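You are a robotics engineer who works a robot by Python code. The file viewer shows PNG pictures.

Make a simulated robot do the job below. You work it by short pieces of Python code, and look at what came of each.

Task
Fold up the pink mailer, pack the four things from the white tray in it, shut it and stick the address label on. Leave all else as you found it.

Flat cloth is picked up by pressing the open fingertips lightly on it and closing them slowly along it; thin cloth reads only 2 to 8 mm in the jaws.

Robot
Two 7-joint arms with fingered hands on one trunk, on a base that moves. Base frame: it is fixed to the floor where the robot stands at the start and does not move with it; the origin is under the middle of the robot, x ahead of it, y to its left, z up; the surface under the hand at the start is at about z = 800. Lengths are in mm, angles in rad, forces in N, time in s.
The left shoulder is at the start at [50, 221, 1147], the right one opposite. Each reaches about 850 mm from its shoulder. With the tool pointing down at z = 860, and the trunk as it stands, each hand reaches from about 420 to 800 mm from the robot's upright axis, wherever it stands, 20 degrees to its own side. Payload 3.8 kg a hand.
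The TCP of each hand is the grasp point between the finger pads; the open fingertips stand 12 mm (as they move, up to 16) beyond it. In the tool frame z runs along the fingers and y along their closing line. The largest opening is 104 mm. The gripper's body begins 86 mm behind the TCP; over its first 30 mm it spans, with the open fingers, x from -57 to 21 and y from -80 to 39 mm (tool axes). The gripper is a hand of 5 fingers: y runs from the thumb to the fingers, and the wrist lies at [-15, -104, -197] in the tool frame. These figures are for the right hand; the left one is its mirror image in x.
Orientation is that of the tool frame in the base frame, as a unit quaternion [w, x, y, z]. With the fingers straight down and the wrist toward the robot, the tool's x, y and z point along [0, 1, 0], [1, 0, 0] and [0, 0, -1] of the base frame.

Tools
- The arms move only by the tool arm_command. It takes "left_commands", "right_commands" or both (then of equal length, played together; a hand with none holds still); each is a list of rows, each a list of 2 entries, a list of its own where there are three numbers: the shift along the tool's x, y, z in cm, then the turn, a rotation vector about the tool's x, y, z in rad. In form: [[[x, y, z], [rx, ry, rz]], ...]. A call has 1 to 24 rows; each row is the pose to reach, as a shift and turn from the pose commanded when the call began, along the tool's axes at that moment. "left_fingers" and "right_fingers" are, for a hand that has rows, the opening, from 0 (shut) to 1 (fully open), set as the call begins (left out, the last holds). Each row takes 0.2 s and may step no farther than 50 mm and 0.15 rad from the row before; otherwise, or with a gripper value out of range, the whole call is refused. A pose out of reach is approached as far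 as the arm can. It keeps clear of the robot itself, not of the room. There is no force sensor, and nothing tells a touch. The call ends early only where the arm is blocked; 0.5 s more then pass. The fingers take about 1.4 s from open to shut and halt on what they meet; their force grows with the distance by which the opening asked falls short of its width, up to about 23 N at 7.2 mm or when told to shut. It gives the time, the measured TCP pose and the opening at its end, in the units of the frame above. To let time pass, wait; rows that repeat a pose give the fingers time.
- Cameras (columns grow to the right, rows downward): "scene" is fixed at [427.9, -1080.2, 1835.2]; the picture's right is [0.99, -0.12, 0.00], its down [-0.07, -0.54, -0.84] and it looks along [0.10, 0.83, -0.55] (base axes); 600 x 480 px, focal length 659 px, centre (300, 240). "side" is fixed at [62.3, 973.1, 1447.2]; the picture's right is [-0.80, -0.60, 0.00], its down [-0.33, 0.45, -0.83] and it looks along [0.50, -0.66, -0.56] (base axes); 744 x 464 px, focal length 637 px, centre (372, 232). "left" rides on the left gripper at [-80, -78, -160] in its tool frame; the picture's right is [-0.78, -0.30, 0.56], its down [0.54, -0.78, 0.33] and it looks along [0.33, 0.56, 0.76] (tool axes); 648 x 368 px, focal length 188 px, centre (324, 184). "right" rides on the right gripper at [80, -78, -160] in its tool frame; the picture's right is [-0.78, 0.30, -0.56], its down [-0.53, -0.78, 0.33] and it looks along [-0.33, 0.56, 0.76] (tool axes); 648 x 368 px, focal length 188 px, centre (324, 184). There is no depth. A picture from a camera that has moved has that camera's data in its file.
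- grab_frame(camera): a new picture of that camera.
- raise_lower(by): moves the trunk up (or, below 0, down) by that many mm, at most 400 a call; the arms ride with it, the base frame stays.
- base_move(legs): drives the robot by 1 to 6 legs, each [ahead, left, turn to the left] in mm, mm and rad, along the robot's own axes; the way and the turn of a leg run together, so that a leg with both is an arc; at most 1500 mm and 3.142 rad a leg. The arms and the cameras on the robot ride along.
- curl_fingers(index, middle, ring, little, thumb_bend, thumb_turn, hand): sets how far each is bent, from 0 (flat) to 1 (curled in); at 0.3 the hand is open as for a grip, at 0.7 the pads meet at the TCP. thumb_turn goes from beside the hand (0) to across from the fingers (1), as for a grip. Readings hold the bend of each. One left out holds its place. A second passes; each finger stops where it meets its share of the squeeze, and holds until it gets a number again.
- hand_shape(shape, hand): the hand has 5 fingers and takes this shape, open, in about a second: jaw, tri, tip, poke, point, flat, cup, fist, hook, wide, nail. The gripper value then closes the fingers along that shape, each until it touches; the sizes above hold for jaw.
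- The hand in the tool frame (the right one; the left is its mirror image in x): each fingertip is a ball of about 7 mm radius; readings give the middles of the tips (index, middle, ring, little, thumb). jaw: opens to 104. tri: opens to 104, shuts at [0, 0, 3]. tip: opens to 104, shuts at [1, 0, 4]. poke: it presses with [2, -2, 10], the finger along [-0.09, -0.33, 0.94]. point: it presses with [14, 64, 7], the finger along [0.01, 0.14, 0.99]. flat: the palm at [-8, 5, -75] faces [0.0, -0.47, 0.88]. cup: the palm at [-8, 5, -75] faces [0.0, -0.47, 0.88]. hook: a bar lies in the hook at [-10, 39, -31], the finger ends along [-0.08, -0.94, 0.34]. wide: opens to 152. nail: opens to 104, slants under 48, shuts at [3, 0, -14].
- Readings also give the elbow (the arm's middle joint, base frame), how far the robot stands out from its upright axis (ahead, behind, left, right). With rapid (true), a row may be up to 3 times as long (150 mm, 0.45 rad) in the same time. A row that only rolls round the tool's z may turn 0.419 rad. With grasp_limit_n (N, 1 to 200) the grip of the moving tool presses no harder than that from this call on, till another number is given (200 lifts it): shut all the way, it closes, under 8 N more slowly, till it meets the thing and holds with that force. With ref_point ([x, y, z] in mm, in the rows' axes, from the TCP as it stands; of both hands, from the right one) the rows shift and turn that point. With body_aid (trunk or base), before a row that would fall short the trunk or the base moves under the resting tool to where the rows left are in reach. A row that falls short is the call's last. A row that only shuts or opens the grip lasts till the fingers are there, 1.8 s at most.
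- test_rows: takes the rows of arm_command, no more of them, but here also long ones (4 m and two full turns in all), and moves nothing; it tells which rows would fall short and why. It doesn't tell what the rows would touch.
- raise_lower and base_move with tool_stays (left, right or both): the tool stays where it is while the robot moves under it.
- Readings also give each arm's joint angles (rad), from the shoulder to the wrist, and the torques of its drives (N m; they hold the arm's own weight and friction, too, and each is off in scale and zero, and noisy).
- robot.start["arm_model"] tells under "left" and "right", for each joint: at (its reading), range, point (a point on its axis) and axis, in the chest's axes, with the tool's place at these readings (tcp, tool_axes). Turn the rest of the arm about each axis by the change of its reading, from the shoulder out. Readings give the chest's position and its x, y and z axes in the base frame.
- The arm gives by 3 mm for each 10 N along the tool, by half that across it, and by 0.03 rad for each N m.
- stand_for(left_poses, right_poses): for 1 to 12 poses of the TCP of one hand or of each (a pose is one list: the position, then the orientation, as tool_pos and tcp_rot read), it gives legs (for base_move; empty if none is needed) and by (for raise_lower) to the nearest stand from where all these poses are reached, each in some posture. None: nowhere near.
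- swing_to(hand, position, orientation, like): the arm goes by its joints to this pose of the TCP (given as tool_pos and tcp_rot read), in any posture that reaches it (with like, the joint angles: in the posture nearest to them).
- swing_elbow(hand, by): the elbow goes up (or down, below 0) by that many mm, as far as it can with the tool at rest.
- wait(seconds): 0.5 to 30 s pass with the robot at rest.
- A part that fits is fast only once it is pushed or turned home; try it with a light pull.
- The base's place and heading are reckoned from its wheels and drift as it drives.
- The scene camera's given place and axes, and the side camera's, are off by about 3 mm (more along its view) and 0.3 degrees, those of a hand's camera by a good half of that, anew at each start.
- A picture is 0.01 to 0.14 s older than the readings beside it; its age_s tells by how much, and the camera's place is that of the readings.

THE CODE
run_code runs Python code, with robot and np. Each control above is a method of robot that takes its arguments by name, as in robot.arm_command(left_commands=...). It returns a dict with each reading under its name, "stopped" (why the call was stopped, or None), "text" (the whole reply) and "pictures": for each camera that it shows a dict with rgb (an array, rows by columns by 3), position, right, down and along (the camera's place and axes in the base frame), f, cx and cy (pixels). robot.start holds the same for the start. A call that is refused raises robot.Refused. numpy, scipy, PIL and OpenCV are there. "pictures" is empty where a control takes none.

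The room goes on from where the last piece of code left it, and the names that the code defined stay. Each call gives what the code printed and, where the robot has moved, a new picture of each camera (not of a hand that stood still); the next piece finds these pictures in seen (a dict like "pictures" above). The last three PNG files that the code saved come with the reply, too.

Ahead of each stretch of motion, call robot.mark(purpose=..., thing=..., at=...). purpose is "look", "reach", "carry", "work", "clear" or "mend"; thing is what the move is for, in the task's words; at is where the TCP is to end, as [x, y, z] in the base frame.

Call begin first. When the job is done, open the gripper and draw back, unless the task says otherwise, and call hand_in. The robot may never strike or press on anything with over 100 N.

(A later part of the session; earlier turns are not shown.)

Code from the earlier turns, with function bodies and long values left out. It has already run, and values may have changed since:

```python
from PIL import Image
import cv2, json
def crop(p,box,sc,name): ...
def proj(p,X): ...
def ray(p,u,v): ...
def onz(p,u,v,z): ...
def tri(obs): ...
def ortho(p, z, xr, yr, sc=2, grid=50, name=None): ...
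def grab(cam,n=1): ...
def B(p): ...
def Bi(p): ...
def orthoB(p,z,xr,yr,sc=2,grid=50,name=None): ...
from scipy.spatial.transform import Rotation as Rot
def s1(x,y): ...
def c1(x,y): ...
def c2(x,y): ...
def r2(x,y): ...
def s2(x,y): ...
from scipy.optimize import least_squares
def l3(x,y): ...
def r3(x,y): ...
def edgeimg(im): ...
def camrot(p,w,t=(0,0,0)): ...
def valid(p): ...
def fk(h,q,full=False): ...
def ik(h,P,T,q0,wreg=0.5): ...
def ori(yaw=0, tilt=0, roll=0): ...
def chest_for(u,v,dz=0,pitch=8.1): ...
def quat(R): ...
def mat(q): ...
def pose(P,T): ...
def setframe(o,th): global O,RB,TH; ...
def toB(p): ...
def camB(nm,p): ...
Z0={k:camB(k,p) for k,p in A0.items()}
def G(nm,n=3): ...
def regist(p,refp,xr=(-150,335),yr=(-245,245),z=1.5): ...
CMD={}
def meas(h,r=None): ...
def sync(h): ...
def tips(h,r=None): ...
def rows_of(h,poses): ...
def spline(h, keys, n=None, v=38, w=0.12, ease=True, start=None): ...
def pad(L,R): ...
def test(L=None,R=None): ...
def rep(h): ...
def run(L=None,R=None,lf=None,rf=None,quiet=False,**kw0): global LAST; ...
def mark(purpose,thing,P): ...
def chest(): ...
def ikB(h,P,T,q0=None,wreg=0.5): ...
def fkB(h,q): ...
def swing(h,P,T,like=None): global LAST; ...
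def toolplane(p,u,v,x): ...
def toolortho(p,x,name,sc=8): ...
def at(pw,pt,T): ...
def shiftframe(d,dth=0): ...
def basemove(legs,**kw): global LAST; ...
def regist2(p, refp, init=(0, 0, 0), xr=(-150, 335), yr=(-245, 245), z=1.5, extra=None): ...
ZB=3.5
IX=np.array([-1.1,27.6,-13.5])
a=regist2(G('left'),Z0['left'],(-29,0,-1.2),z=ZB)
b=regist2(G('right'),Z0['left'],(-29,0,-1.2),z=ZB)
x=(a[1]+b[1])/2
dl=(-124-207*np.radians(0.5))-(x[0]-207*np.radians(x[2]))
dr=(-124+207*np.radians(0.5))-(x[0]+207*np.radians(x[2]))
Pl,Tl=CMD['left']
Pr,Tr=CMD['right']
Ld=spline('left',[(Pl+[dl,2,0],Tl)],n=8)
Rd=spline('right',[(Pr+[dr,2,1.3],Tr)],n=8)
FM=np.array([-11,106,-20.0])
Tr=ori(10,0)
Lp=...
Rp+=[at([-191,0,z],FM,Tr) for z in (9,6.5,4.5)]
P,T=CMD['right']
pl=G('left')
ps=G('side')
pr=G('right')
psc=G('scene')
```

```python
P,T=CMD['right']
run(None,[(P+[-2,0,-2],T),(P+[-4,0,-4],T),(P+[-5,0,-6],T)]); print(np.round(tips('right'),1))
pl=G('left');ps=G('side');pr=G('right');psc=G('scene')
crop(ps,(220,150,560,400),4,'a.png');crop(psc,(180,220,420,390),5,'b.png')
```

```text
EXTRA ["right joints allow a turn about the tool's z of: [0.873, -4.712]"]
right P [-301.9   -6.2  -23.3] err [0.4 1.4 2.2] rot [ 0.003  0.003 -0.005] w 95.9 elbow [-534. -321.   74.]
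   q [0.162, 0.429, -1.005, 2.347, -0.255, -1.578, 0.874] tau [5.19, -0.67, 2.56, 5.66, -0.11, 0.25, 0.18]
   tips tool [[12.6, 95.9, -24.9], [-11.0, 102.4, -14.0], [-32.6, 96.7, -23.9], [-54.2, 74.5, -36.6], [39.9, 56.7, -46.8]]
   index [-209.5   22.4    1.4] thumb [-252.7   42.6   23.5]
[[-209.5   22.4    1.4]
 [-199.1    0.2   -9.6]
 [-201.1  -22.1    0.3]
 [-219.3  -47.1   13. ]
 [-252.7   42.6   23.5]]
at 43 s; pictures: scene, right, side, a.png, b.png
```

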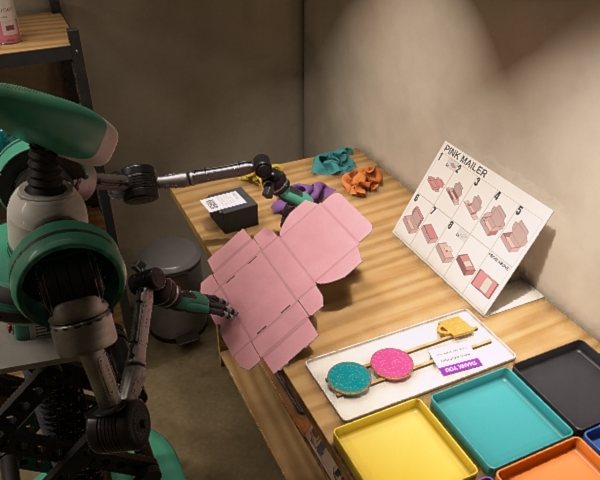

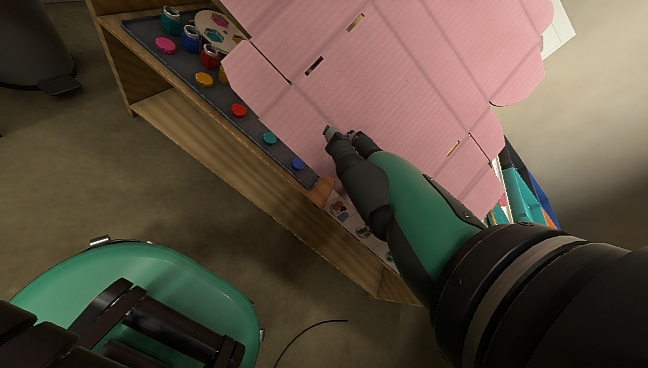

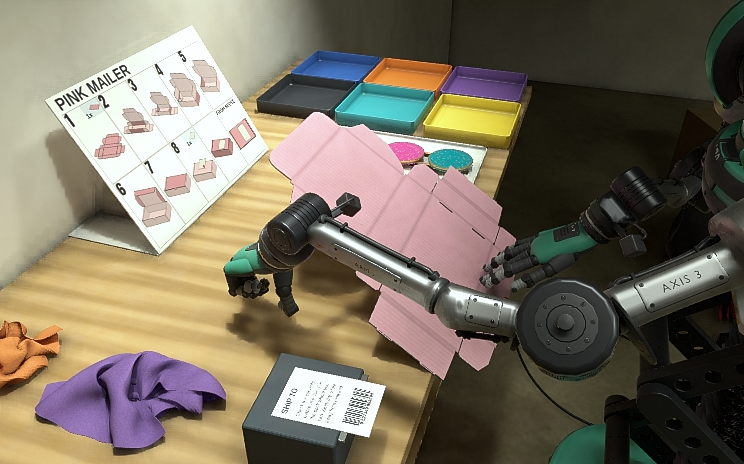

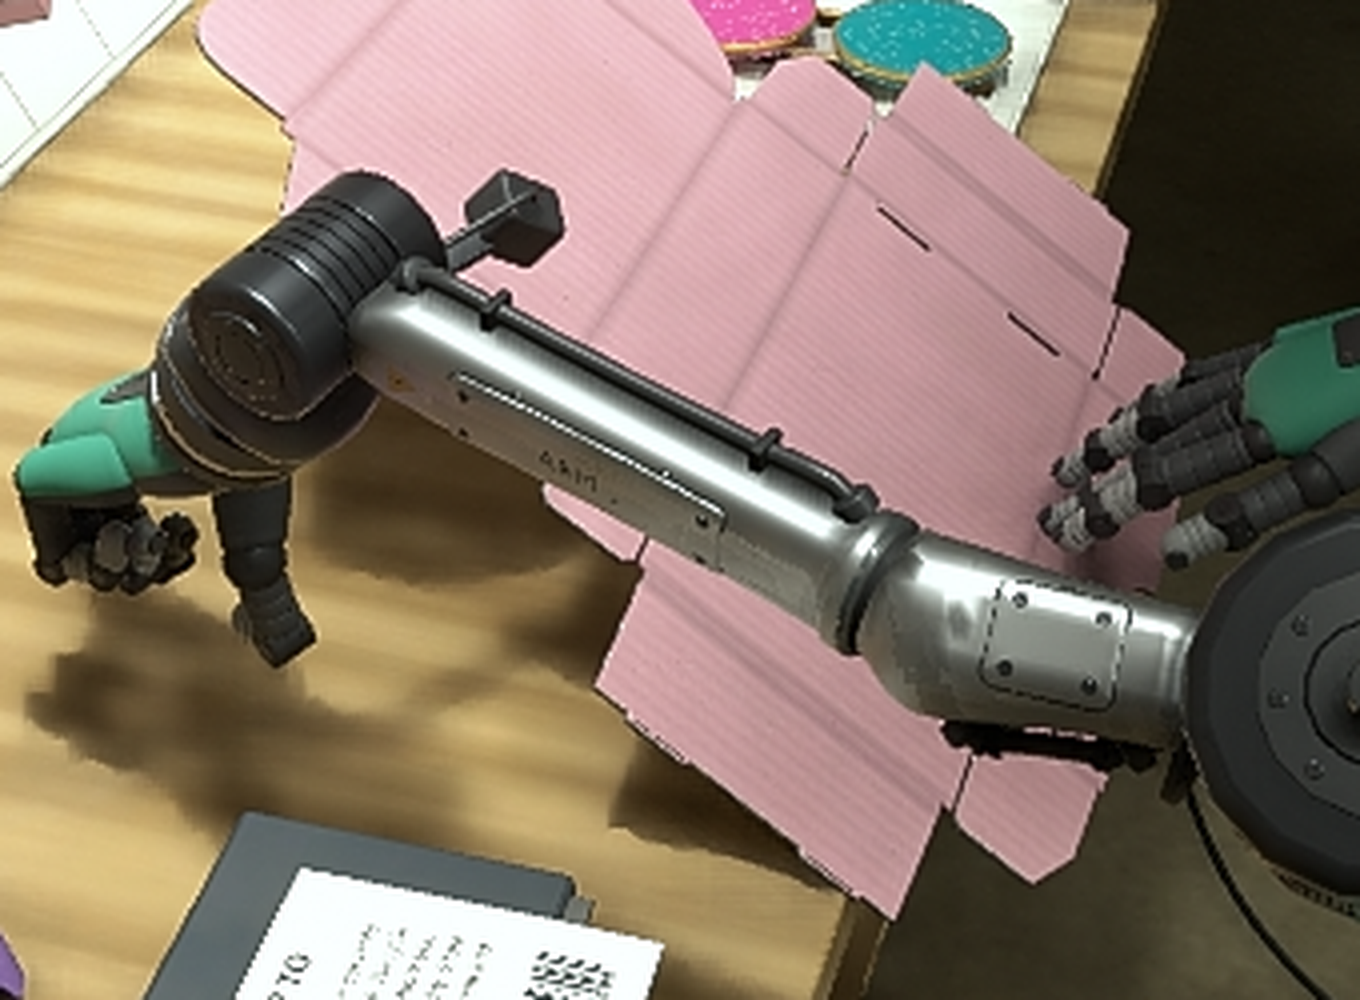

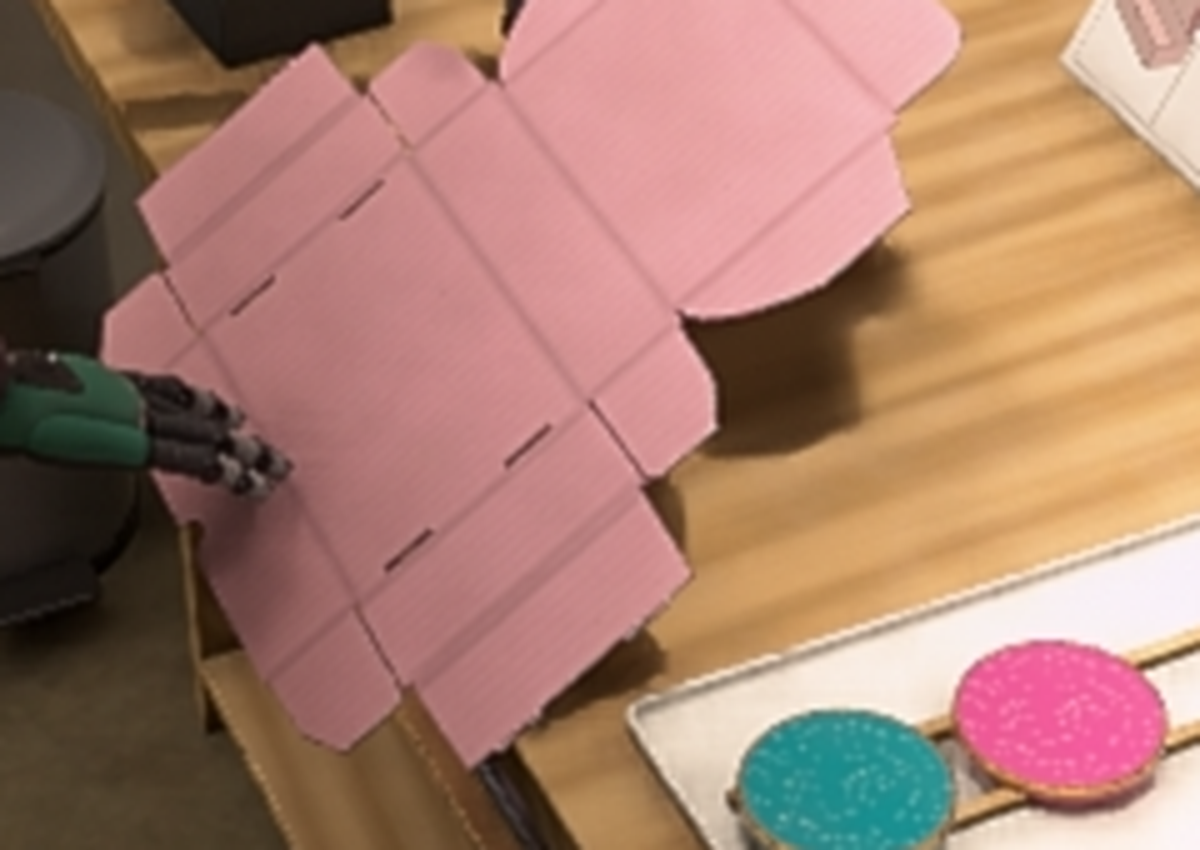

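```python
def Hrot(axis,pt,deg):
    R=Rot.from_rotvec(np.array(axis,float)*np.radians(deg)).as_matrix(); M=np.eye(4); M[:3,:3]=R; M[:3,3]=np.array(pt)-R@np.array(pt,float); return M
def mir(pts): return [(u,-v) for u,v in pts]
earF=[(-75,113),(-75,176),(-79,180),(-113,180),(-126,157),(-129,113)]
earB=[(-u,v) for u,v in earF]
dust=[(133,105),(137,118),(147,130),(165,141),(193,155),(247,155),(262,105)]
outer=[(-73,116),(-73,176),(73,176),(73,116)]; strip=[(-70,176),(-70,182),(70,182),(70,176)]
inner=[(-70,182),(-66,240),(-51,240),(-50,242),(-26,242),(-25,240),(25,240),(26,242),(50,242),(51,240),(66,240),(70,182)]
PAN={'base':(None,None,None,[(-72,-116),(-72,116),(72,116),(72,-116)]),
 'front':('base',(0,1,0),(-72,0,0),[(-72,-113),(-72,113),(-131,113),(-131,11),(-121,0),(-131,-11),(-131,-113)]),
 'back':('base',(0,-1,0),(72,0,0),[(72,-113),(72,113),(131,113),(131,-113)]),
 'lid':('back',(0,-1,0),(131,0,0),[(131,-105),(131,105),(270,105),(270,-105)]),
 'tuck':('lid',(0,-1,0),(270,0,0),[(270,-100),(270,100),(308,100),(319,95),(323,85),(323,-85),(319,-95),(308,-100)])}
for s,sg,f in (('L',1,lambda x:x),('R',-1,mir)):
    ax=(sg,0,0)
    PAN['eF'+s]=('front',ax,(0,113*sg,0),f(earF)); PAN['eB'+s]=('back',ax,(0,113*sg,0),f(earB)); PAN['d'+s]=('lid',ax,(0,105*sg,0),f(dust))
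    PAN['o'+s]=('base',ax,(0,116*sg,0),f(outer)); PAN['s'+s]=('o'+s,ax,(0,176*sg,0),f(strip)); PAN['i'+s]=('s'+s,ax,(0,182*sg,0),f(inner))
BX=dict(u=-124.8,v=0,z=3.0,yaw=-0.1,pitch=0,roll=0,**{k:0.0 for k in PAN if k!='base'})
def frames(b):
    M=np.eye(4); M[:3,:3]=Rot.from_euler('ZYX',[b['yaw'],-b['pitch'],b['roll']],degrees=True).as_matrix(); M[:3,3]=[b['u'],b['v'],b['z']]
    F={'base':M}
    for k,(par,ax,pt,_) in PAN.items():
        if par: F[k]=F[par]@Hrot(ax,pt,b[k])
    return F
def bp(k,u,v,w=0,b=None): return (frames(b or BX)[k]@[u,v,w,1])[:3]
def overlay(p,box,sc,name,b=None,gamma=1,draw=True):
    b=b or BX; F=frames(b)
    rgb=(255*(p['rgb']/255.)**gamma).astype(np.uint8)
    im=np.array(Image.fromarray(rgb).crop(box).resize((int((box[2]-box[0])*sc),int((box[3]-box[1])*sc)),Image.LANCZOS))
    for k,(_,_,_,pts) in (PAN.items() if draw else []):
        X=np.array([F[k]@[u,v,0,1] for u,v in pts+pts[:1]])[:,:3]
        for a,c in zip(X,X[1:]):
            if min((a-p['position'])@p['along'],(c-p['position'])@p['along'])<15: continue
            uv=((proj(p,[a,c])-box[:2])*sc).round().astype(int)
            cv2.line(im,tuple(map(int,uv[0])),tuple(map(int,uv[1])),(0,60,255),1,cv2.LINE_AA)
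    Image.fromarray(im).save(name)
def fit(obs,free,b=None,upd=True):
    b=dict(b or BX)
    def f(x):
        c=dict(b);c.update(zip(free,x));F=frames(c)
        return np.r_[np.concatenate([proj(p,(F[k]@[u,v,0,1])[:3])-[x_,y_] for p,x_,y_,k,u,v in obs]),0.01*(x-np.array([b[k] for k in free]))]
    r=least_squares(f,[b[k] for k in free]); b.update(zip(free,map(float,r.x)))
    print({k:round(b[k],1) for k in free},'res',np.round(r.fun[:2*len(obs)],1).tolist())
    if upd: BX.update(b)
    return b
def cs(p,box,sc): return lambda x,y,k,u,v:(p,box[0]+x/sc,box[1]+y/sc,k,u,v)
a=cs(ps,(220,150),4);c=cs(psc,(180,220),5)
obs=[a(903,228,'base',38,-110),a(1034,334,'base',-38,-110),a(597,683,'iL',66,240),a(893,918,'iL',-66,240),a(924,63,'iR',66,-240),a(1033,882,'eFL',-113,180),a(287,122,'lid',270,103),a(736,100,'lid',131,-108),
 c(362,200,'base',38,110),c(253,296,'base',-38,110),c(528,446,'base',38,-110),c(409,550,'base',-38,-110),c(692,573,'iR',66,-240),c(472,768,'iR',-66,-240),c(910,208,'dR',247,-155),c(892,114,'lid',270,-101),c(680,314,'lid',131,-108),c(345,752,'eFR',-113,-180)]
BX['pitch']=25;fit(obs,['u','v','z','yaw','pitch','back','lid','front','oL','oR'])
overlay(ps,(220,90,560,400),4,'a.png');overlay(pl,(0,0,648,368),2,'b.png')
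print(bp('dL',255,130),bp('dL',247,155),bp('dL',193,155),bp('back',100,113),bp('eBL',113,180),bp('base',-45,0))
```

```text
{'u': -133.0, 'v': -0.9, 'z': 29.1, 'yaw': -0.1, 'pitch': 34.5, 'back': -3.1, 'lid': 3.3, 'front': 1.3, 'oL': 1.4, 'oR': -0.7} res [0.2, -0.4, -0.3, -0.5, -0.3, 0.1, 0.3, -0.0, -0.4, -0.9, -0.7, -0.2, 0.3, 0.9, 0.5, 0.5, 0.2, 0.4, 0.4, 0.4, 0.2, -0.3, 0.0, 0.1, 0.4, 0.2, -0.1, 0.4, -0.2, -0.7, -0.4, -0.2, -0.5, 0.4, -0.6, -0.5]
[ 78.844518   128.56466661 171.42266319] [ 72.33880151 153.58153541 166.85846245] [ 27.98981991 153.69596149 136.05010746] [-49.48626929 111.89571997  84.50748767] [-38.22208513 178.86687994  91.28848227] [-170.04414599   -0.79360131    3.56715302]
at 43 s; pictures: a.png, b.png
```

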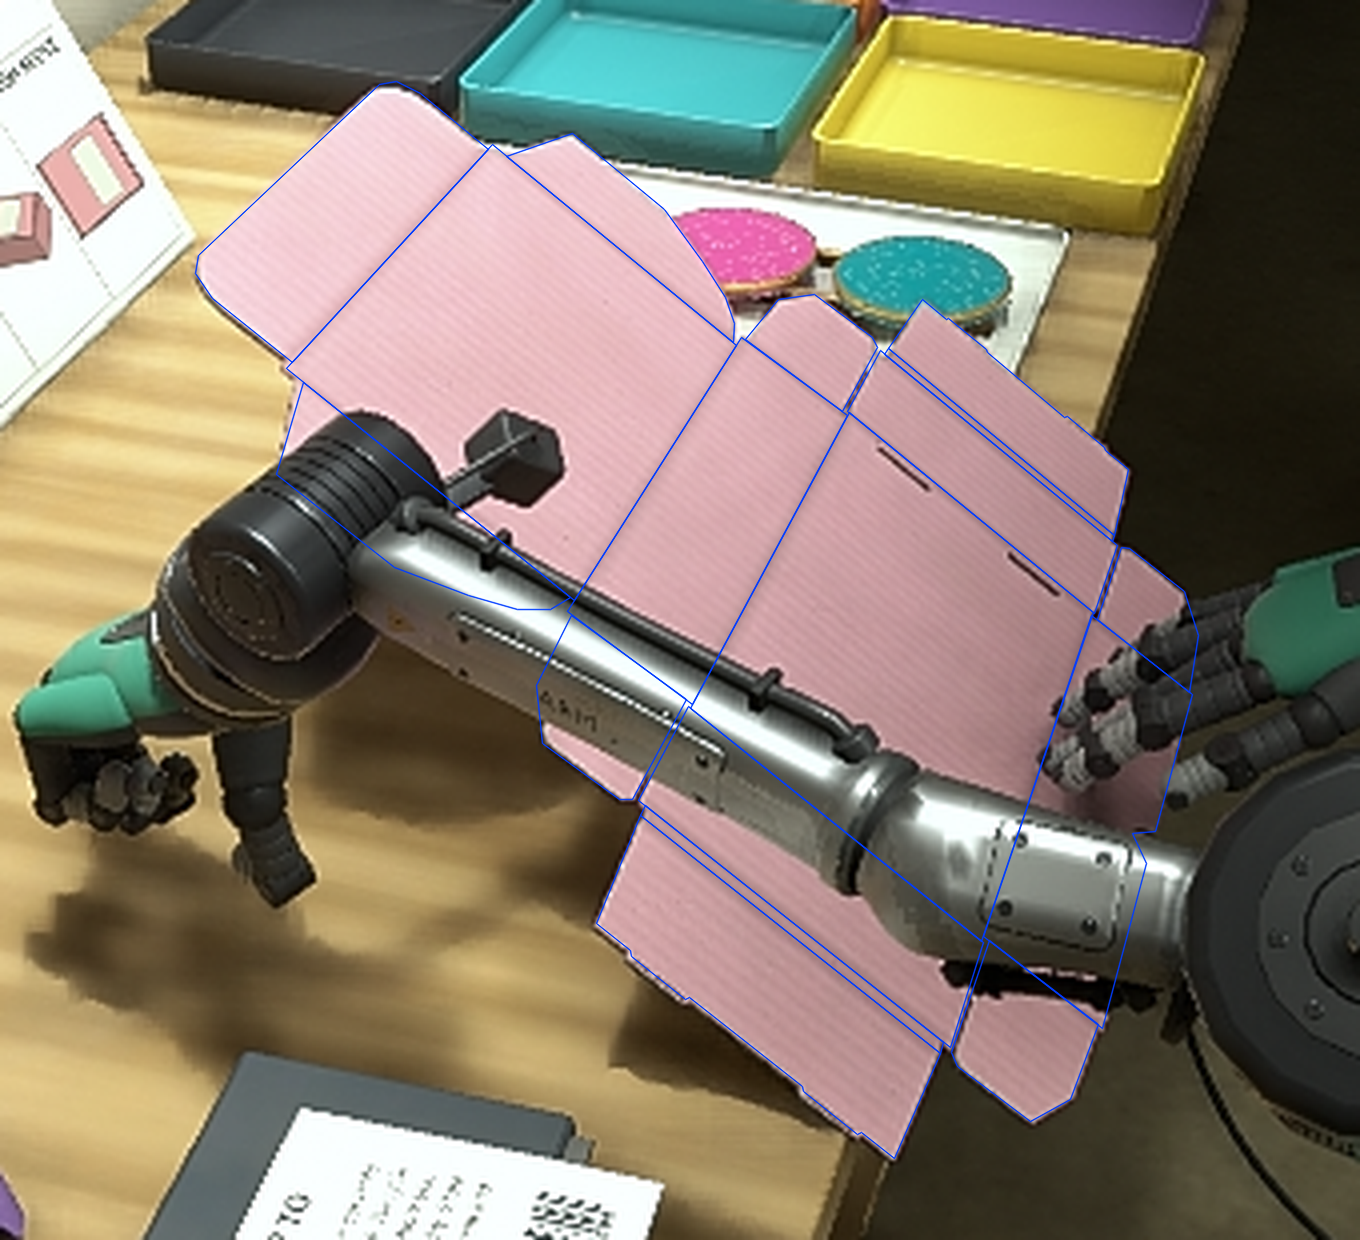

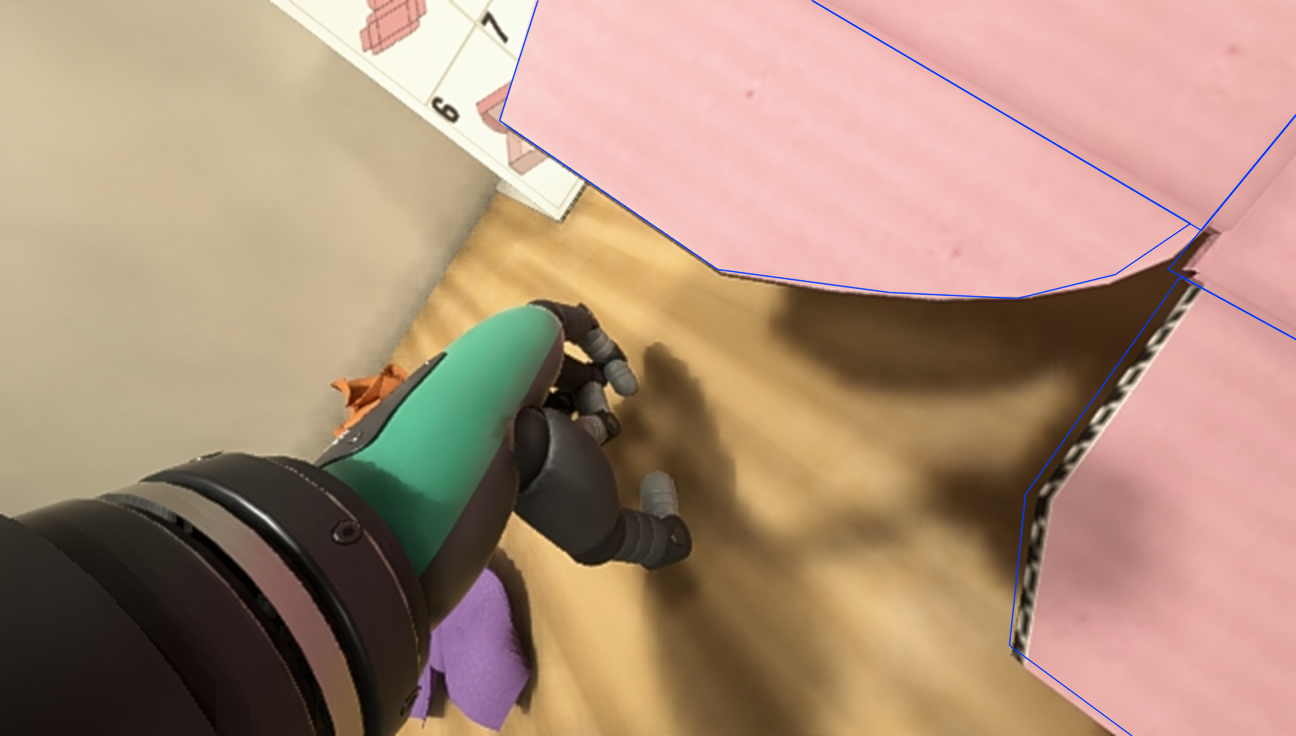

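```python
sync('left')
Tk=ori(-5,-10)
tg=bp('dL',242,132,-12.5); print(tg)
mark('reach','pink mailer lid',at(tg,IX,Tk)[0])
LAST=robot.curl_fingers(hand='left',middle=0.12,ring=0.12,little=0.12); rep('left')
Lp=spline('left',[at([98,200,110],IX,ori(-15,-6)),at([84,178,152],IX,ori(-7,-10)),at(tg,IX,Tk)],v=28)
test(Lp); run(Lp)
pl=G('left');ps=G('side');pr=G('right');psc=G('scene')
overlay(ps,(220,30,560,400),3.5,'a.png');overlay(pl,(200,100,440,320),5,'b.png')
```

```text
[ 75.30461148 130.57380668 153.73983485]
left P [ 82.7 210.8  30.3] err [-0.3  0.1  0.2] rot [ 0.001 -0.002 -0.   ] w 44.9 elbow [-328.  337.  212.]
   q [1.101, 0.482, -0.737, 1.033, 0.958, -1.049, -0.178] tau [19.1, 1.95, 3.68, 5.23, -0.03, 0.68, 0.13]
   tips tool [[-1.2, 29.6, -14.2], [10.0, 7.4, -20.6], [27.4, 5.1, -28.7], [39.3, 1.1, -39.3], [-0.9, -29.0, -15.0]]
   index [109.1 197.4  44.3] thumb [ 56.  222.1  45.5]
every row is in reach
left fingertips at the last pose, as now bent (base frame): [[633.0, 408.0, 955.0], [612.0, 416.0, 963.0], [607.0, 432.0, 971.0], [602.0, 444.0, 982.0], [576.0, 396.0, 966.0]]
EXTRA ["left joints allow a turn about the tool's z of: [1.047, -1.222]"]
left P [ 45.5 135.5 145.6] err [-0.5  1.3  0.4] rot [-0.006 -0.004 -0.005] w 43.6 elbow [-295.  310.  254.]
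   q [1.297, 0.386, -0.82, 1.236, 0.761, -1.517, 0.463] tau [19.85, -0.52, 4.37, 4.28, -0.49, 0.56, 0.1]
   tips tool [[-1.2, 29.6, -14.4], [11.7, 67.6, -2.0], [27.5, 56.4, -7.2], [43.6, 43.0, -21.5], [-0.9, -29.0, -15.0]]
   index [ 76.9 131.4 154.8] thumb [ 19.5 137.1 165.3]
at 47 s; pictures: scene, left, side, a.png, b.png
```

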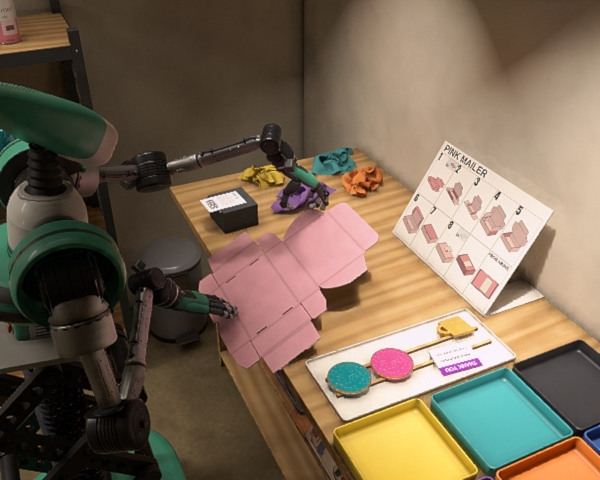

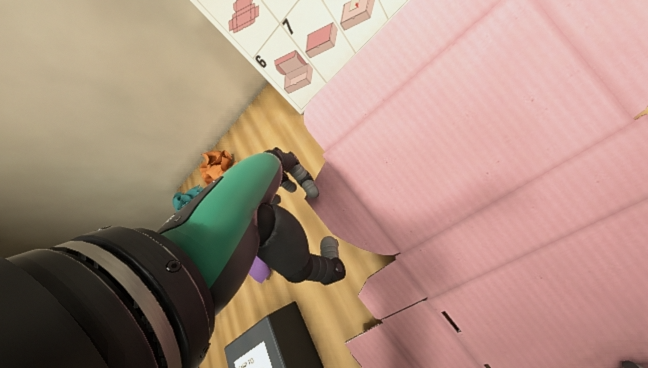

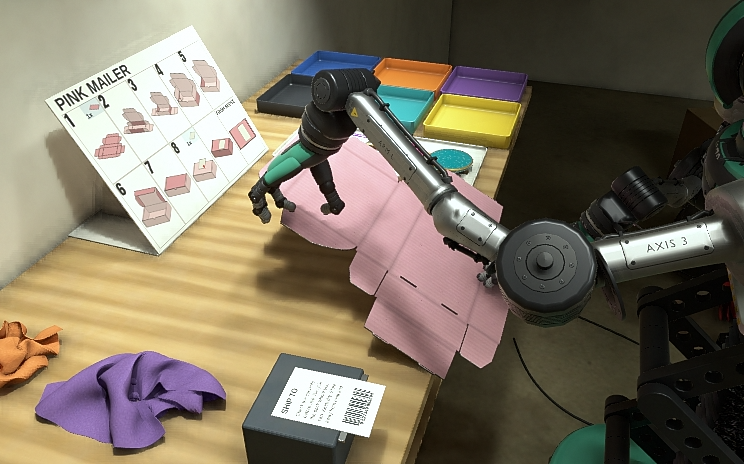

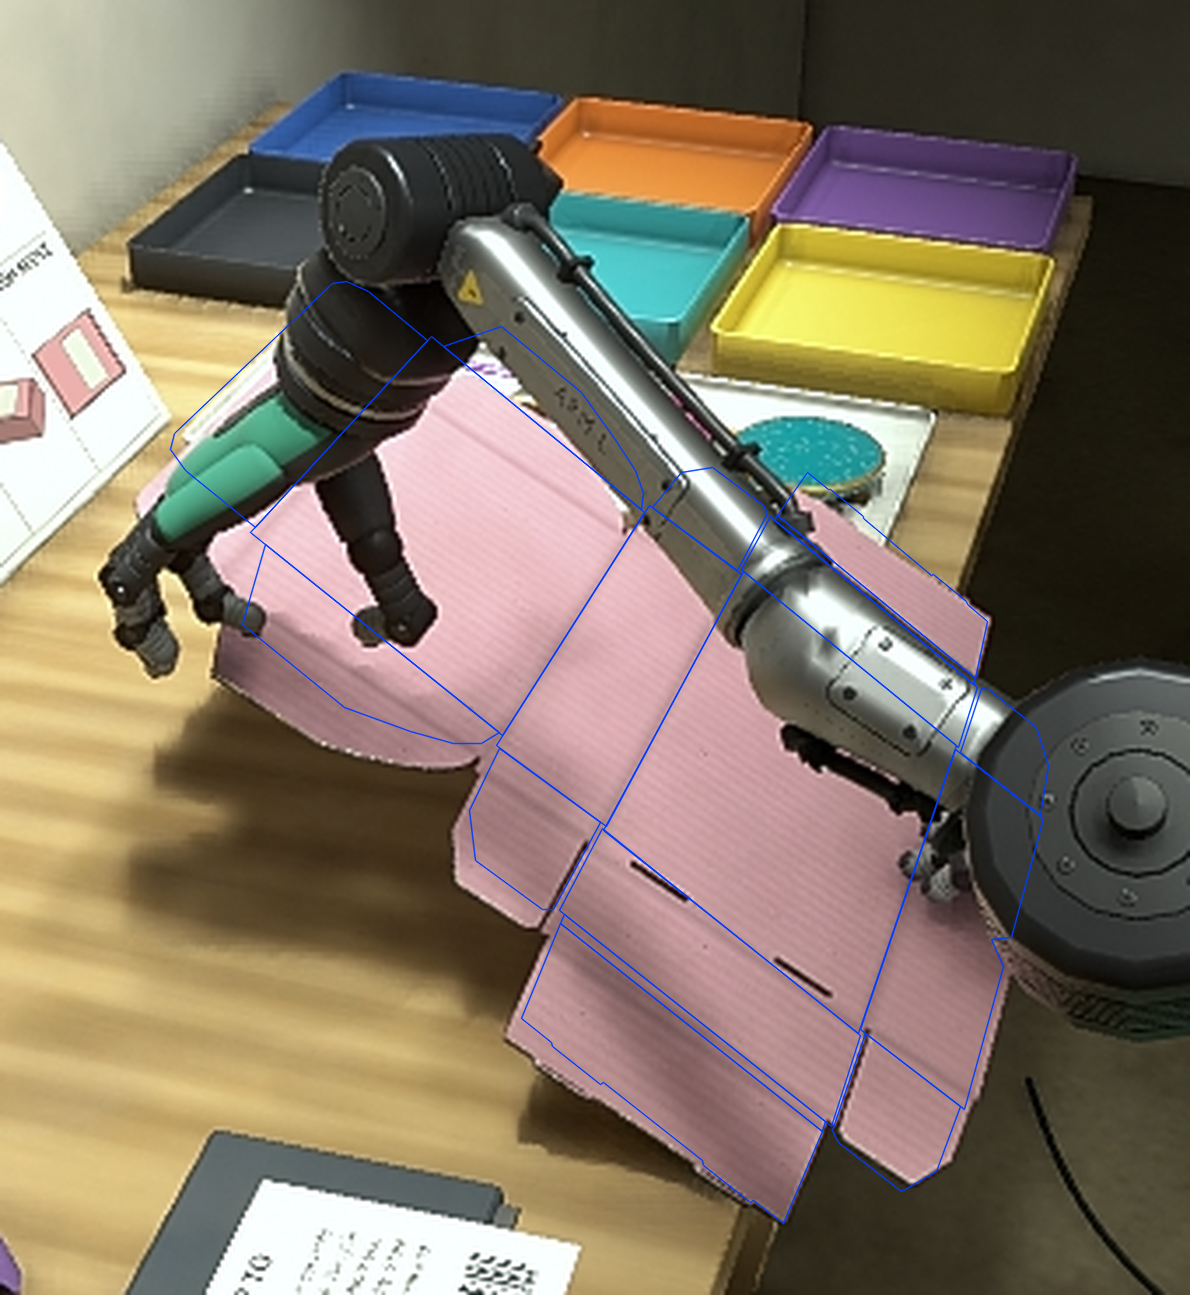

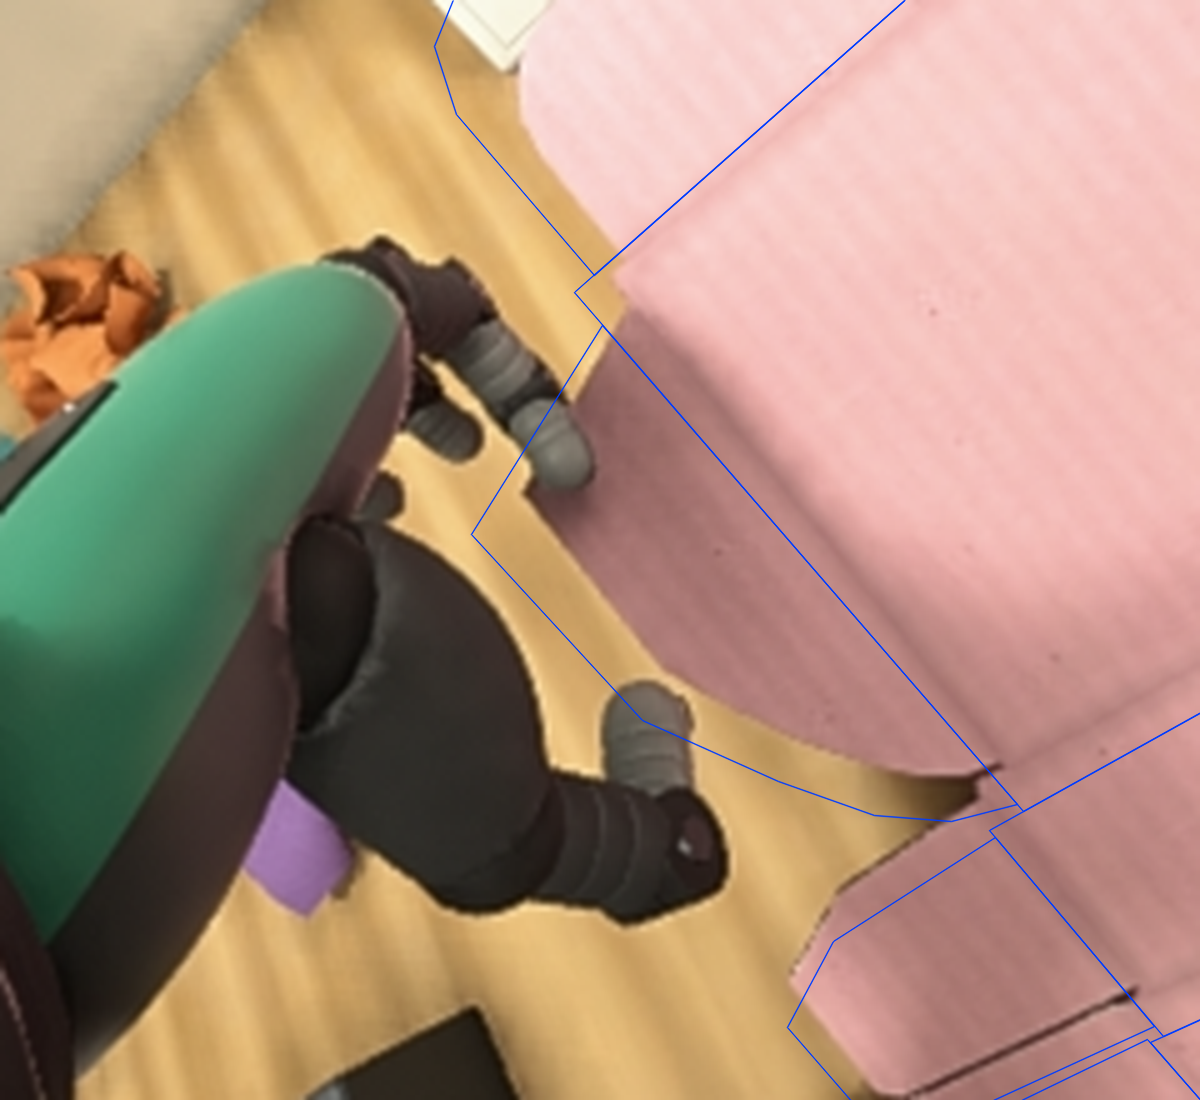

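```python
a=cs(ps,(220,30),3.5);l=cs(pl,(200,100),5)
obs=[a(660,881,'base',38,110),a(803,977,'base',-38,110),a(505,1032,'iL',66,240),a(783,1220,'iL',-66,240),a(913,1183,'eFL',-113,180),a(456,878,'eBL',113,180),a(213,676,'dL',247,155),a(990,619,'iR',-66,-240),a(628,532,'lid',131,-108),a(477,763,'lid',131,108),
 l(525,491,'dL',247,155),l(662,668,'dL',193,155),l(615,272,'lid',270,105),l(1000,766,'lid',132,105),l(1135,992,'back',73,113),l(792,975,'eBL',113,180)]
fit(obs,['u','v','z','yaw','pitch','back','lid','dL'])
overlay(ps,(220,100,560,400),4,'a.png');overlay(pl,(0,0,648,368),2,'b.png');overlay(psc,(180,180,420,390),5,'c.png')
print(bp('dL',255,130),bp('dL',247,155),bp('dL',193,155),bp('base',-45,0))
F=frames(BX)['dL'];print('index in flap coords',np.linalg.inv(F)@np.r_[tips('left')[0],1]); rep('right'); print(tips('right'))
```

```text
{'u': -131.3, 'v': -0.3, 'z': 25.8, 'yaw': -0.3, 'pitch': 28.7, 'back': -2.7, 'lid': -0.1, 'dL': 1.8} res [-0.4, -0.1, -0.3, 0.3, 0.4, 0.1, 0.6, 0.1, -0.3, 0.1, 0.3, 1.1, -0.9, -0.3, 0.4, -0.2, 0.5, -0.1, 1.3, -0.1, -1.2, -0.8, -0.5, -0.5, 0.2, 1.1, 0.5, -0.9, 1.0, -0.3, -0.9, 0.1]
[ 96.75851924 128.59226313 141.01082457] [ 89.33431742 153.6146092  138.22453236] [ 40.75392591 153.83983914 114.64711027] [-170.76655203   -0.15648295    4.22179315]
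index in flap coords [243.14220187 133.42000988  20.96824625   1.        ]
right P [-303.5   -5.7  -22.6] err [-1.2  1.9  2.9] rot [ 0.006  0.002 -0.005] w 95.9 elbow [-537. -320.   70.]
   q [0.162, 0.431, -1.007, 2.347, -0.255, -1.576, 0.874] tau [4.52, 0.16, 2.66, 5.4, -0.22, 0.31, 0.26]
   tips tool [[12.6, 95.9, -24.9], [-11.0, 105.4, -18.8], [-32.6, 96.7, -23.9], [-54.2, 74.5, -36.6], [39.9, 56.7, -46.8]]
   index [-211.    22.8    2.2] thumb [-254.2   43.    24.4]
[[-210.99610894   22.77477402    2.24308892]
 [-197.67013714    1.14918342   -4.01568946]
 [-202.59379404  -21.63741747    0.96310785]
 [-220.80600336  -46.74334629   13.56063817]
 [-254.18256906   42.95024653   24.36592716]]
at 47 s; pictures: a.png, b.png, c.png
```

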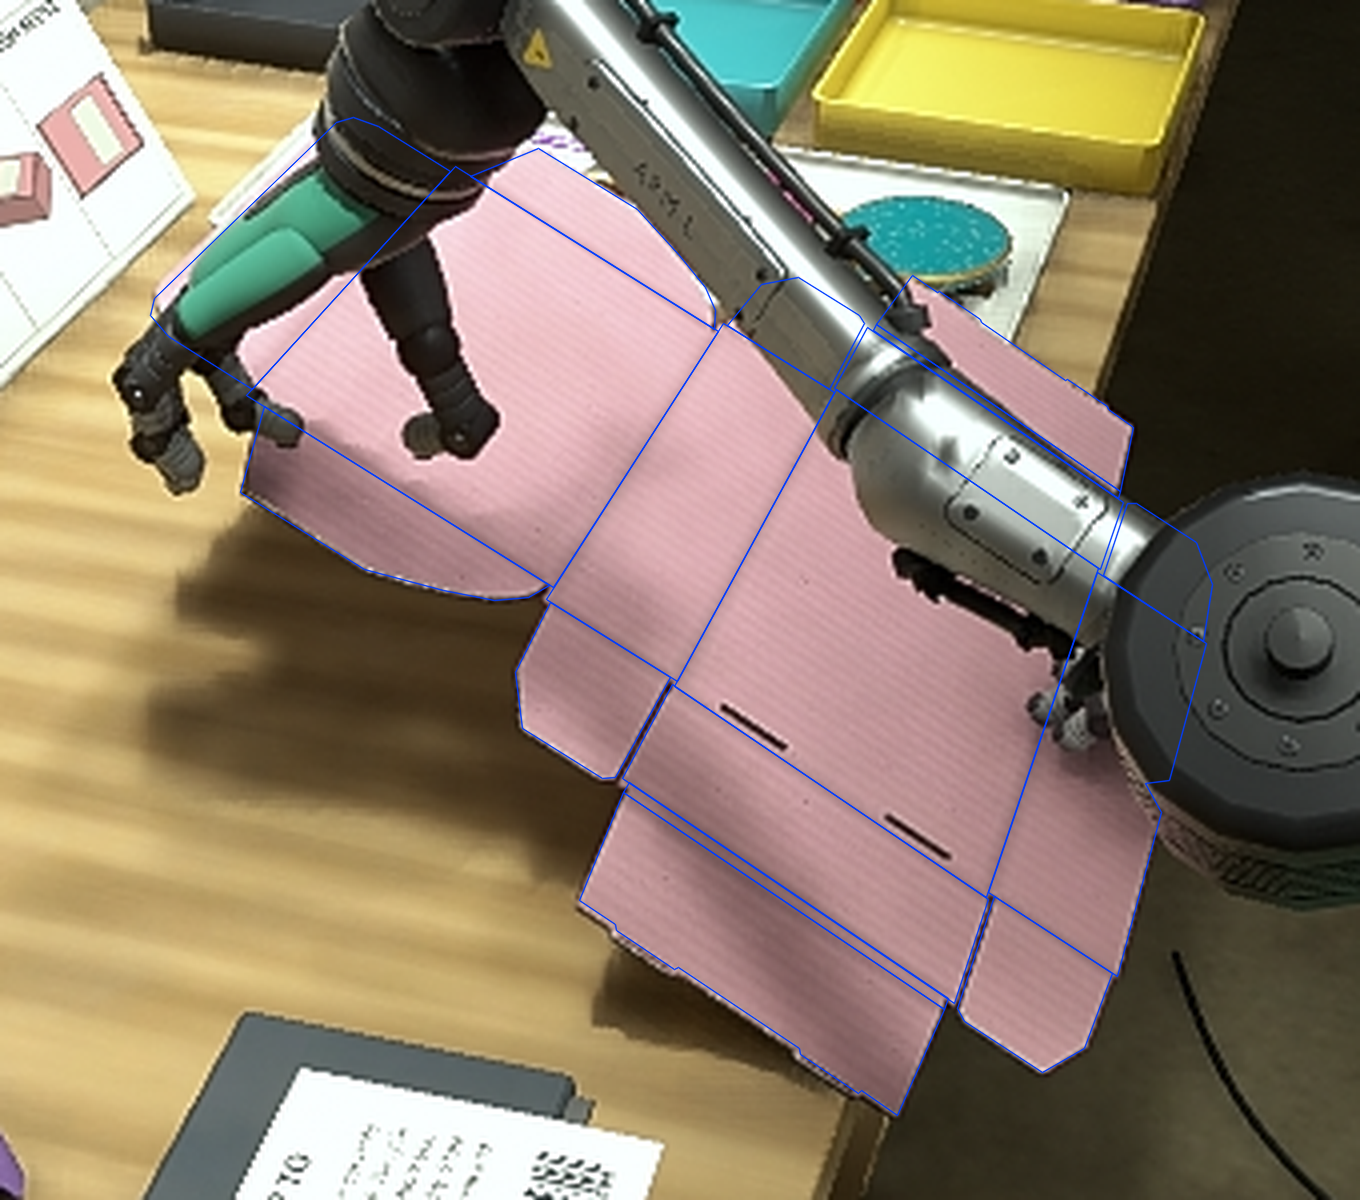

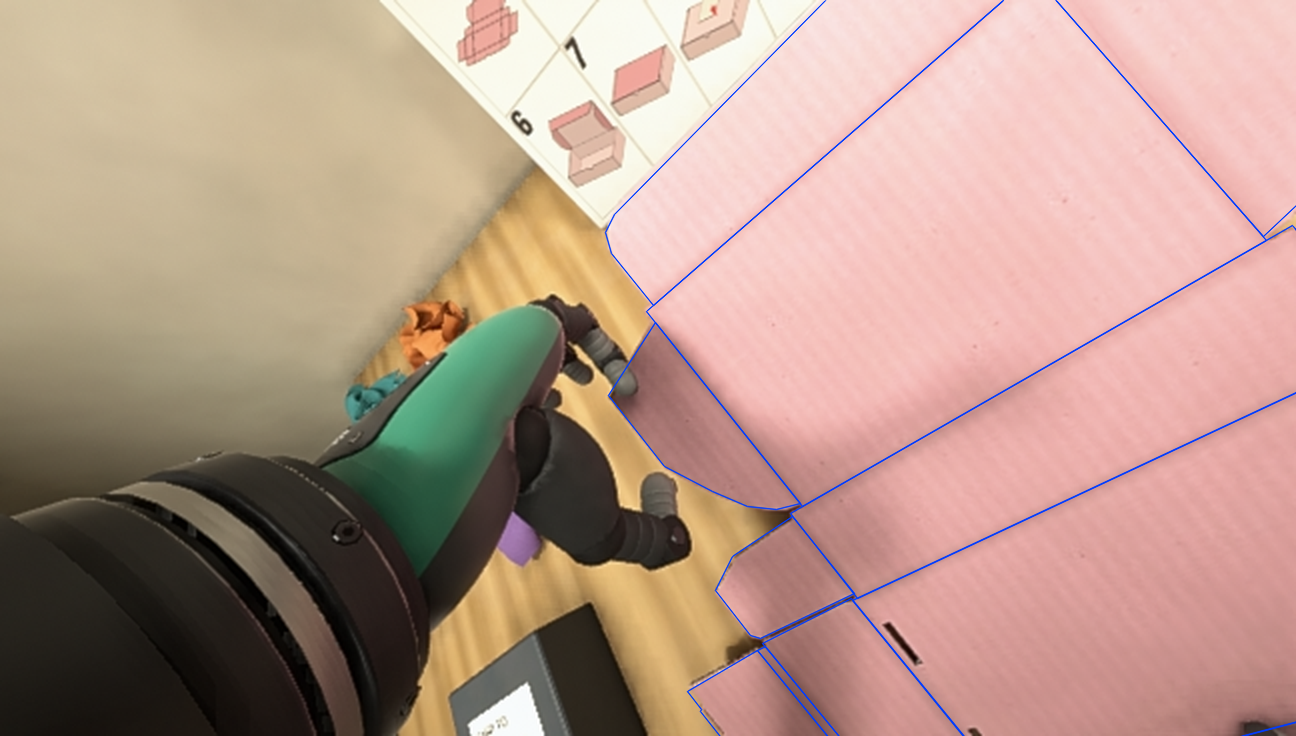

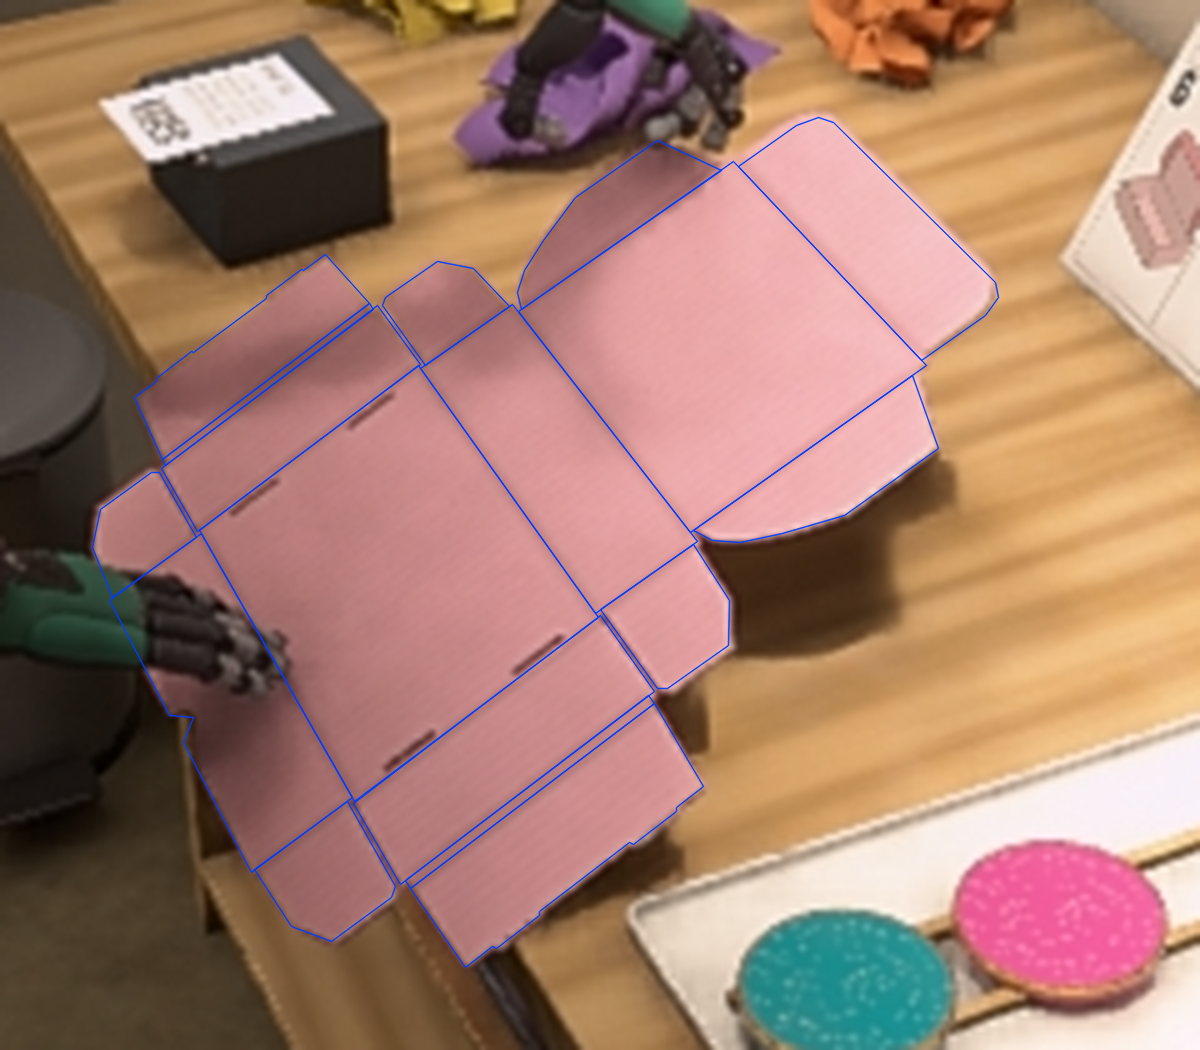

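```python
IX=np.array([-1.2,29.3,-14.2])
sync('left')
Lp=spline('left',[at(bp('dL',270,133,12),IX,Tk),at(bp('dL',272,133,-14),IX,Tk),at(bp('dL',244,133,-17),IX,Tk)],v=16)
print(len(Lp));test(Lp); run(Lp); rep('right')
pl=G('left');ps=G('side');pr=G('right');psc=G('scene')
overlay(ps,(220,100,560,400),4,'a.png');overlay(pl,(200,100,440,320),5,'b.png')
```

```text
7
every row is in reach
left fingertips at the last pose, as now bent (base frame): [[649.0, 415.0, 921.0], [682.0, 436.0, 902.0], [669.0, 450.0, 909.0], [654.0, 463.0, 926.0], [592.0, 402.0, 933.0]]
EXTRA ["left joints allow a turn about the tool's z of: [0.873, -1.047]"]
left P [ 63.9 136.3 112.8] err [0.7 0.3 0.7] rot [ 0.005 -0.     0.008] w 43.6 elbow [-290.  294.  256.]
   q [1.302, 0.346, -0.867, 1.105, 0.752, -1.419, 0.436] tau [19.88, -0.66, 4.37, 4.49, -0.49, 0.46, 0.14]
   tips tool [[-1.2, 29.6, -14.4], [11.3, 88.9, -5.2], [31.5, 84.1, -10.9], [48.1, 65.3, -24.5], [-0.9, -29.0, -15.0]]
   index [ 95.3 132.6 121.8] thumb [ 37.9 137.4 132.6]
right P [-303.8   -6.   -22.7] err [-1.5  1.6  2.8] rot [ 0.003  0.003 -0.007] w 95.9 elbow [-537. -320.   70.]
   q [0.161, 0.429, -1.007, 2.347, -0.258, -1.578, 0.874] tau [5.32, -0.03, 2.59, 5.42, -0.42, 0.45, 0.25]
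   tips tool [[12.6, 95.9, -24.9], [-10.9, 109.3, -24.6], [-33.5, 96.4, -24.1], [-54.2, 74.5, -36.6], [39.9, 56.7, -46.8]]
   index [-211.3   22.4    2. ] thumb [-254.4   42.7   24.1]
at 49 s; pictures: scene, left, side, a.png, b.png
```

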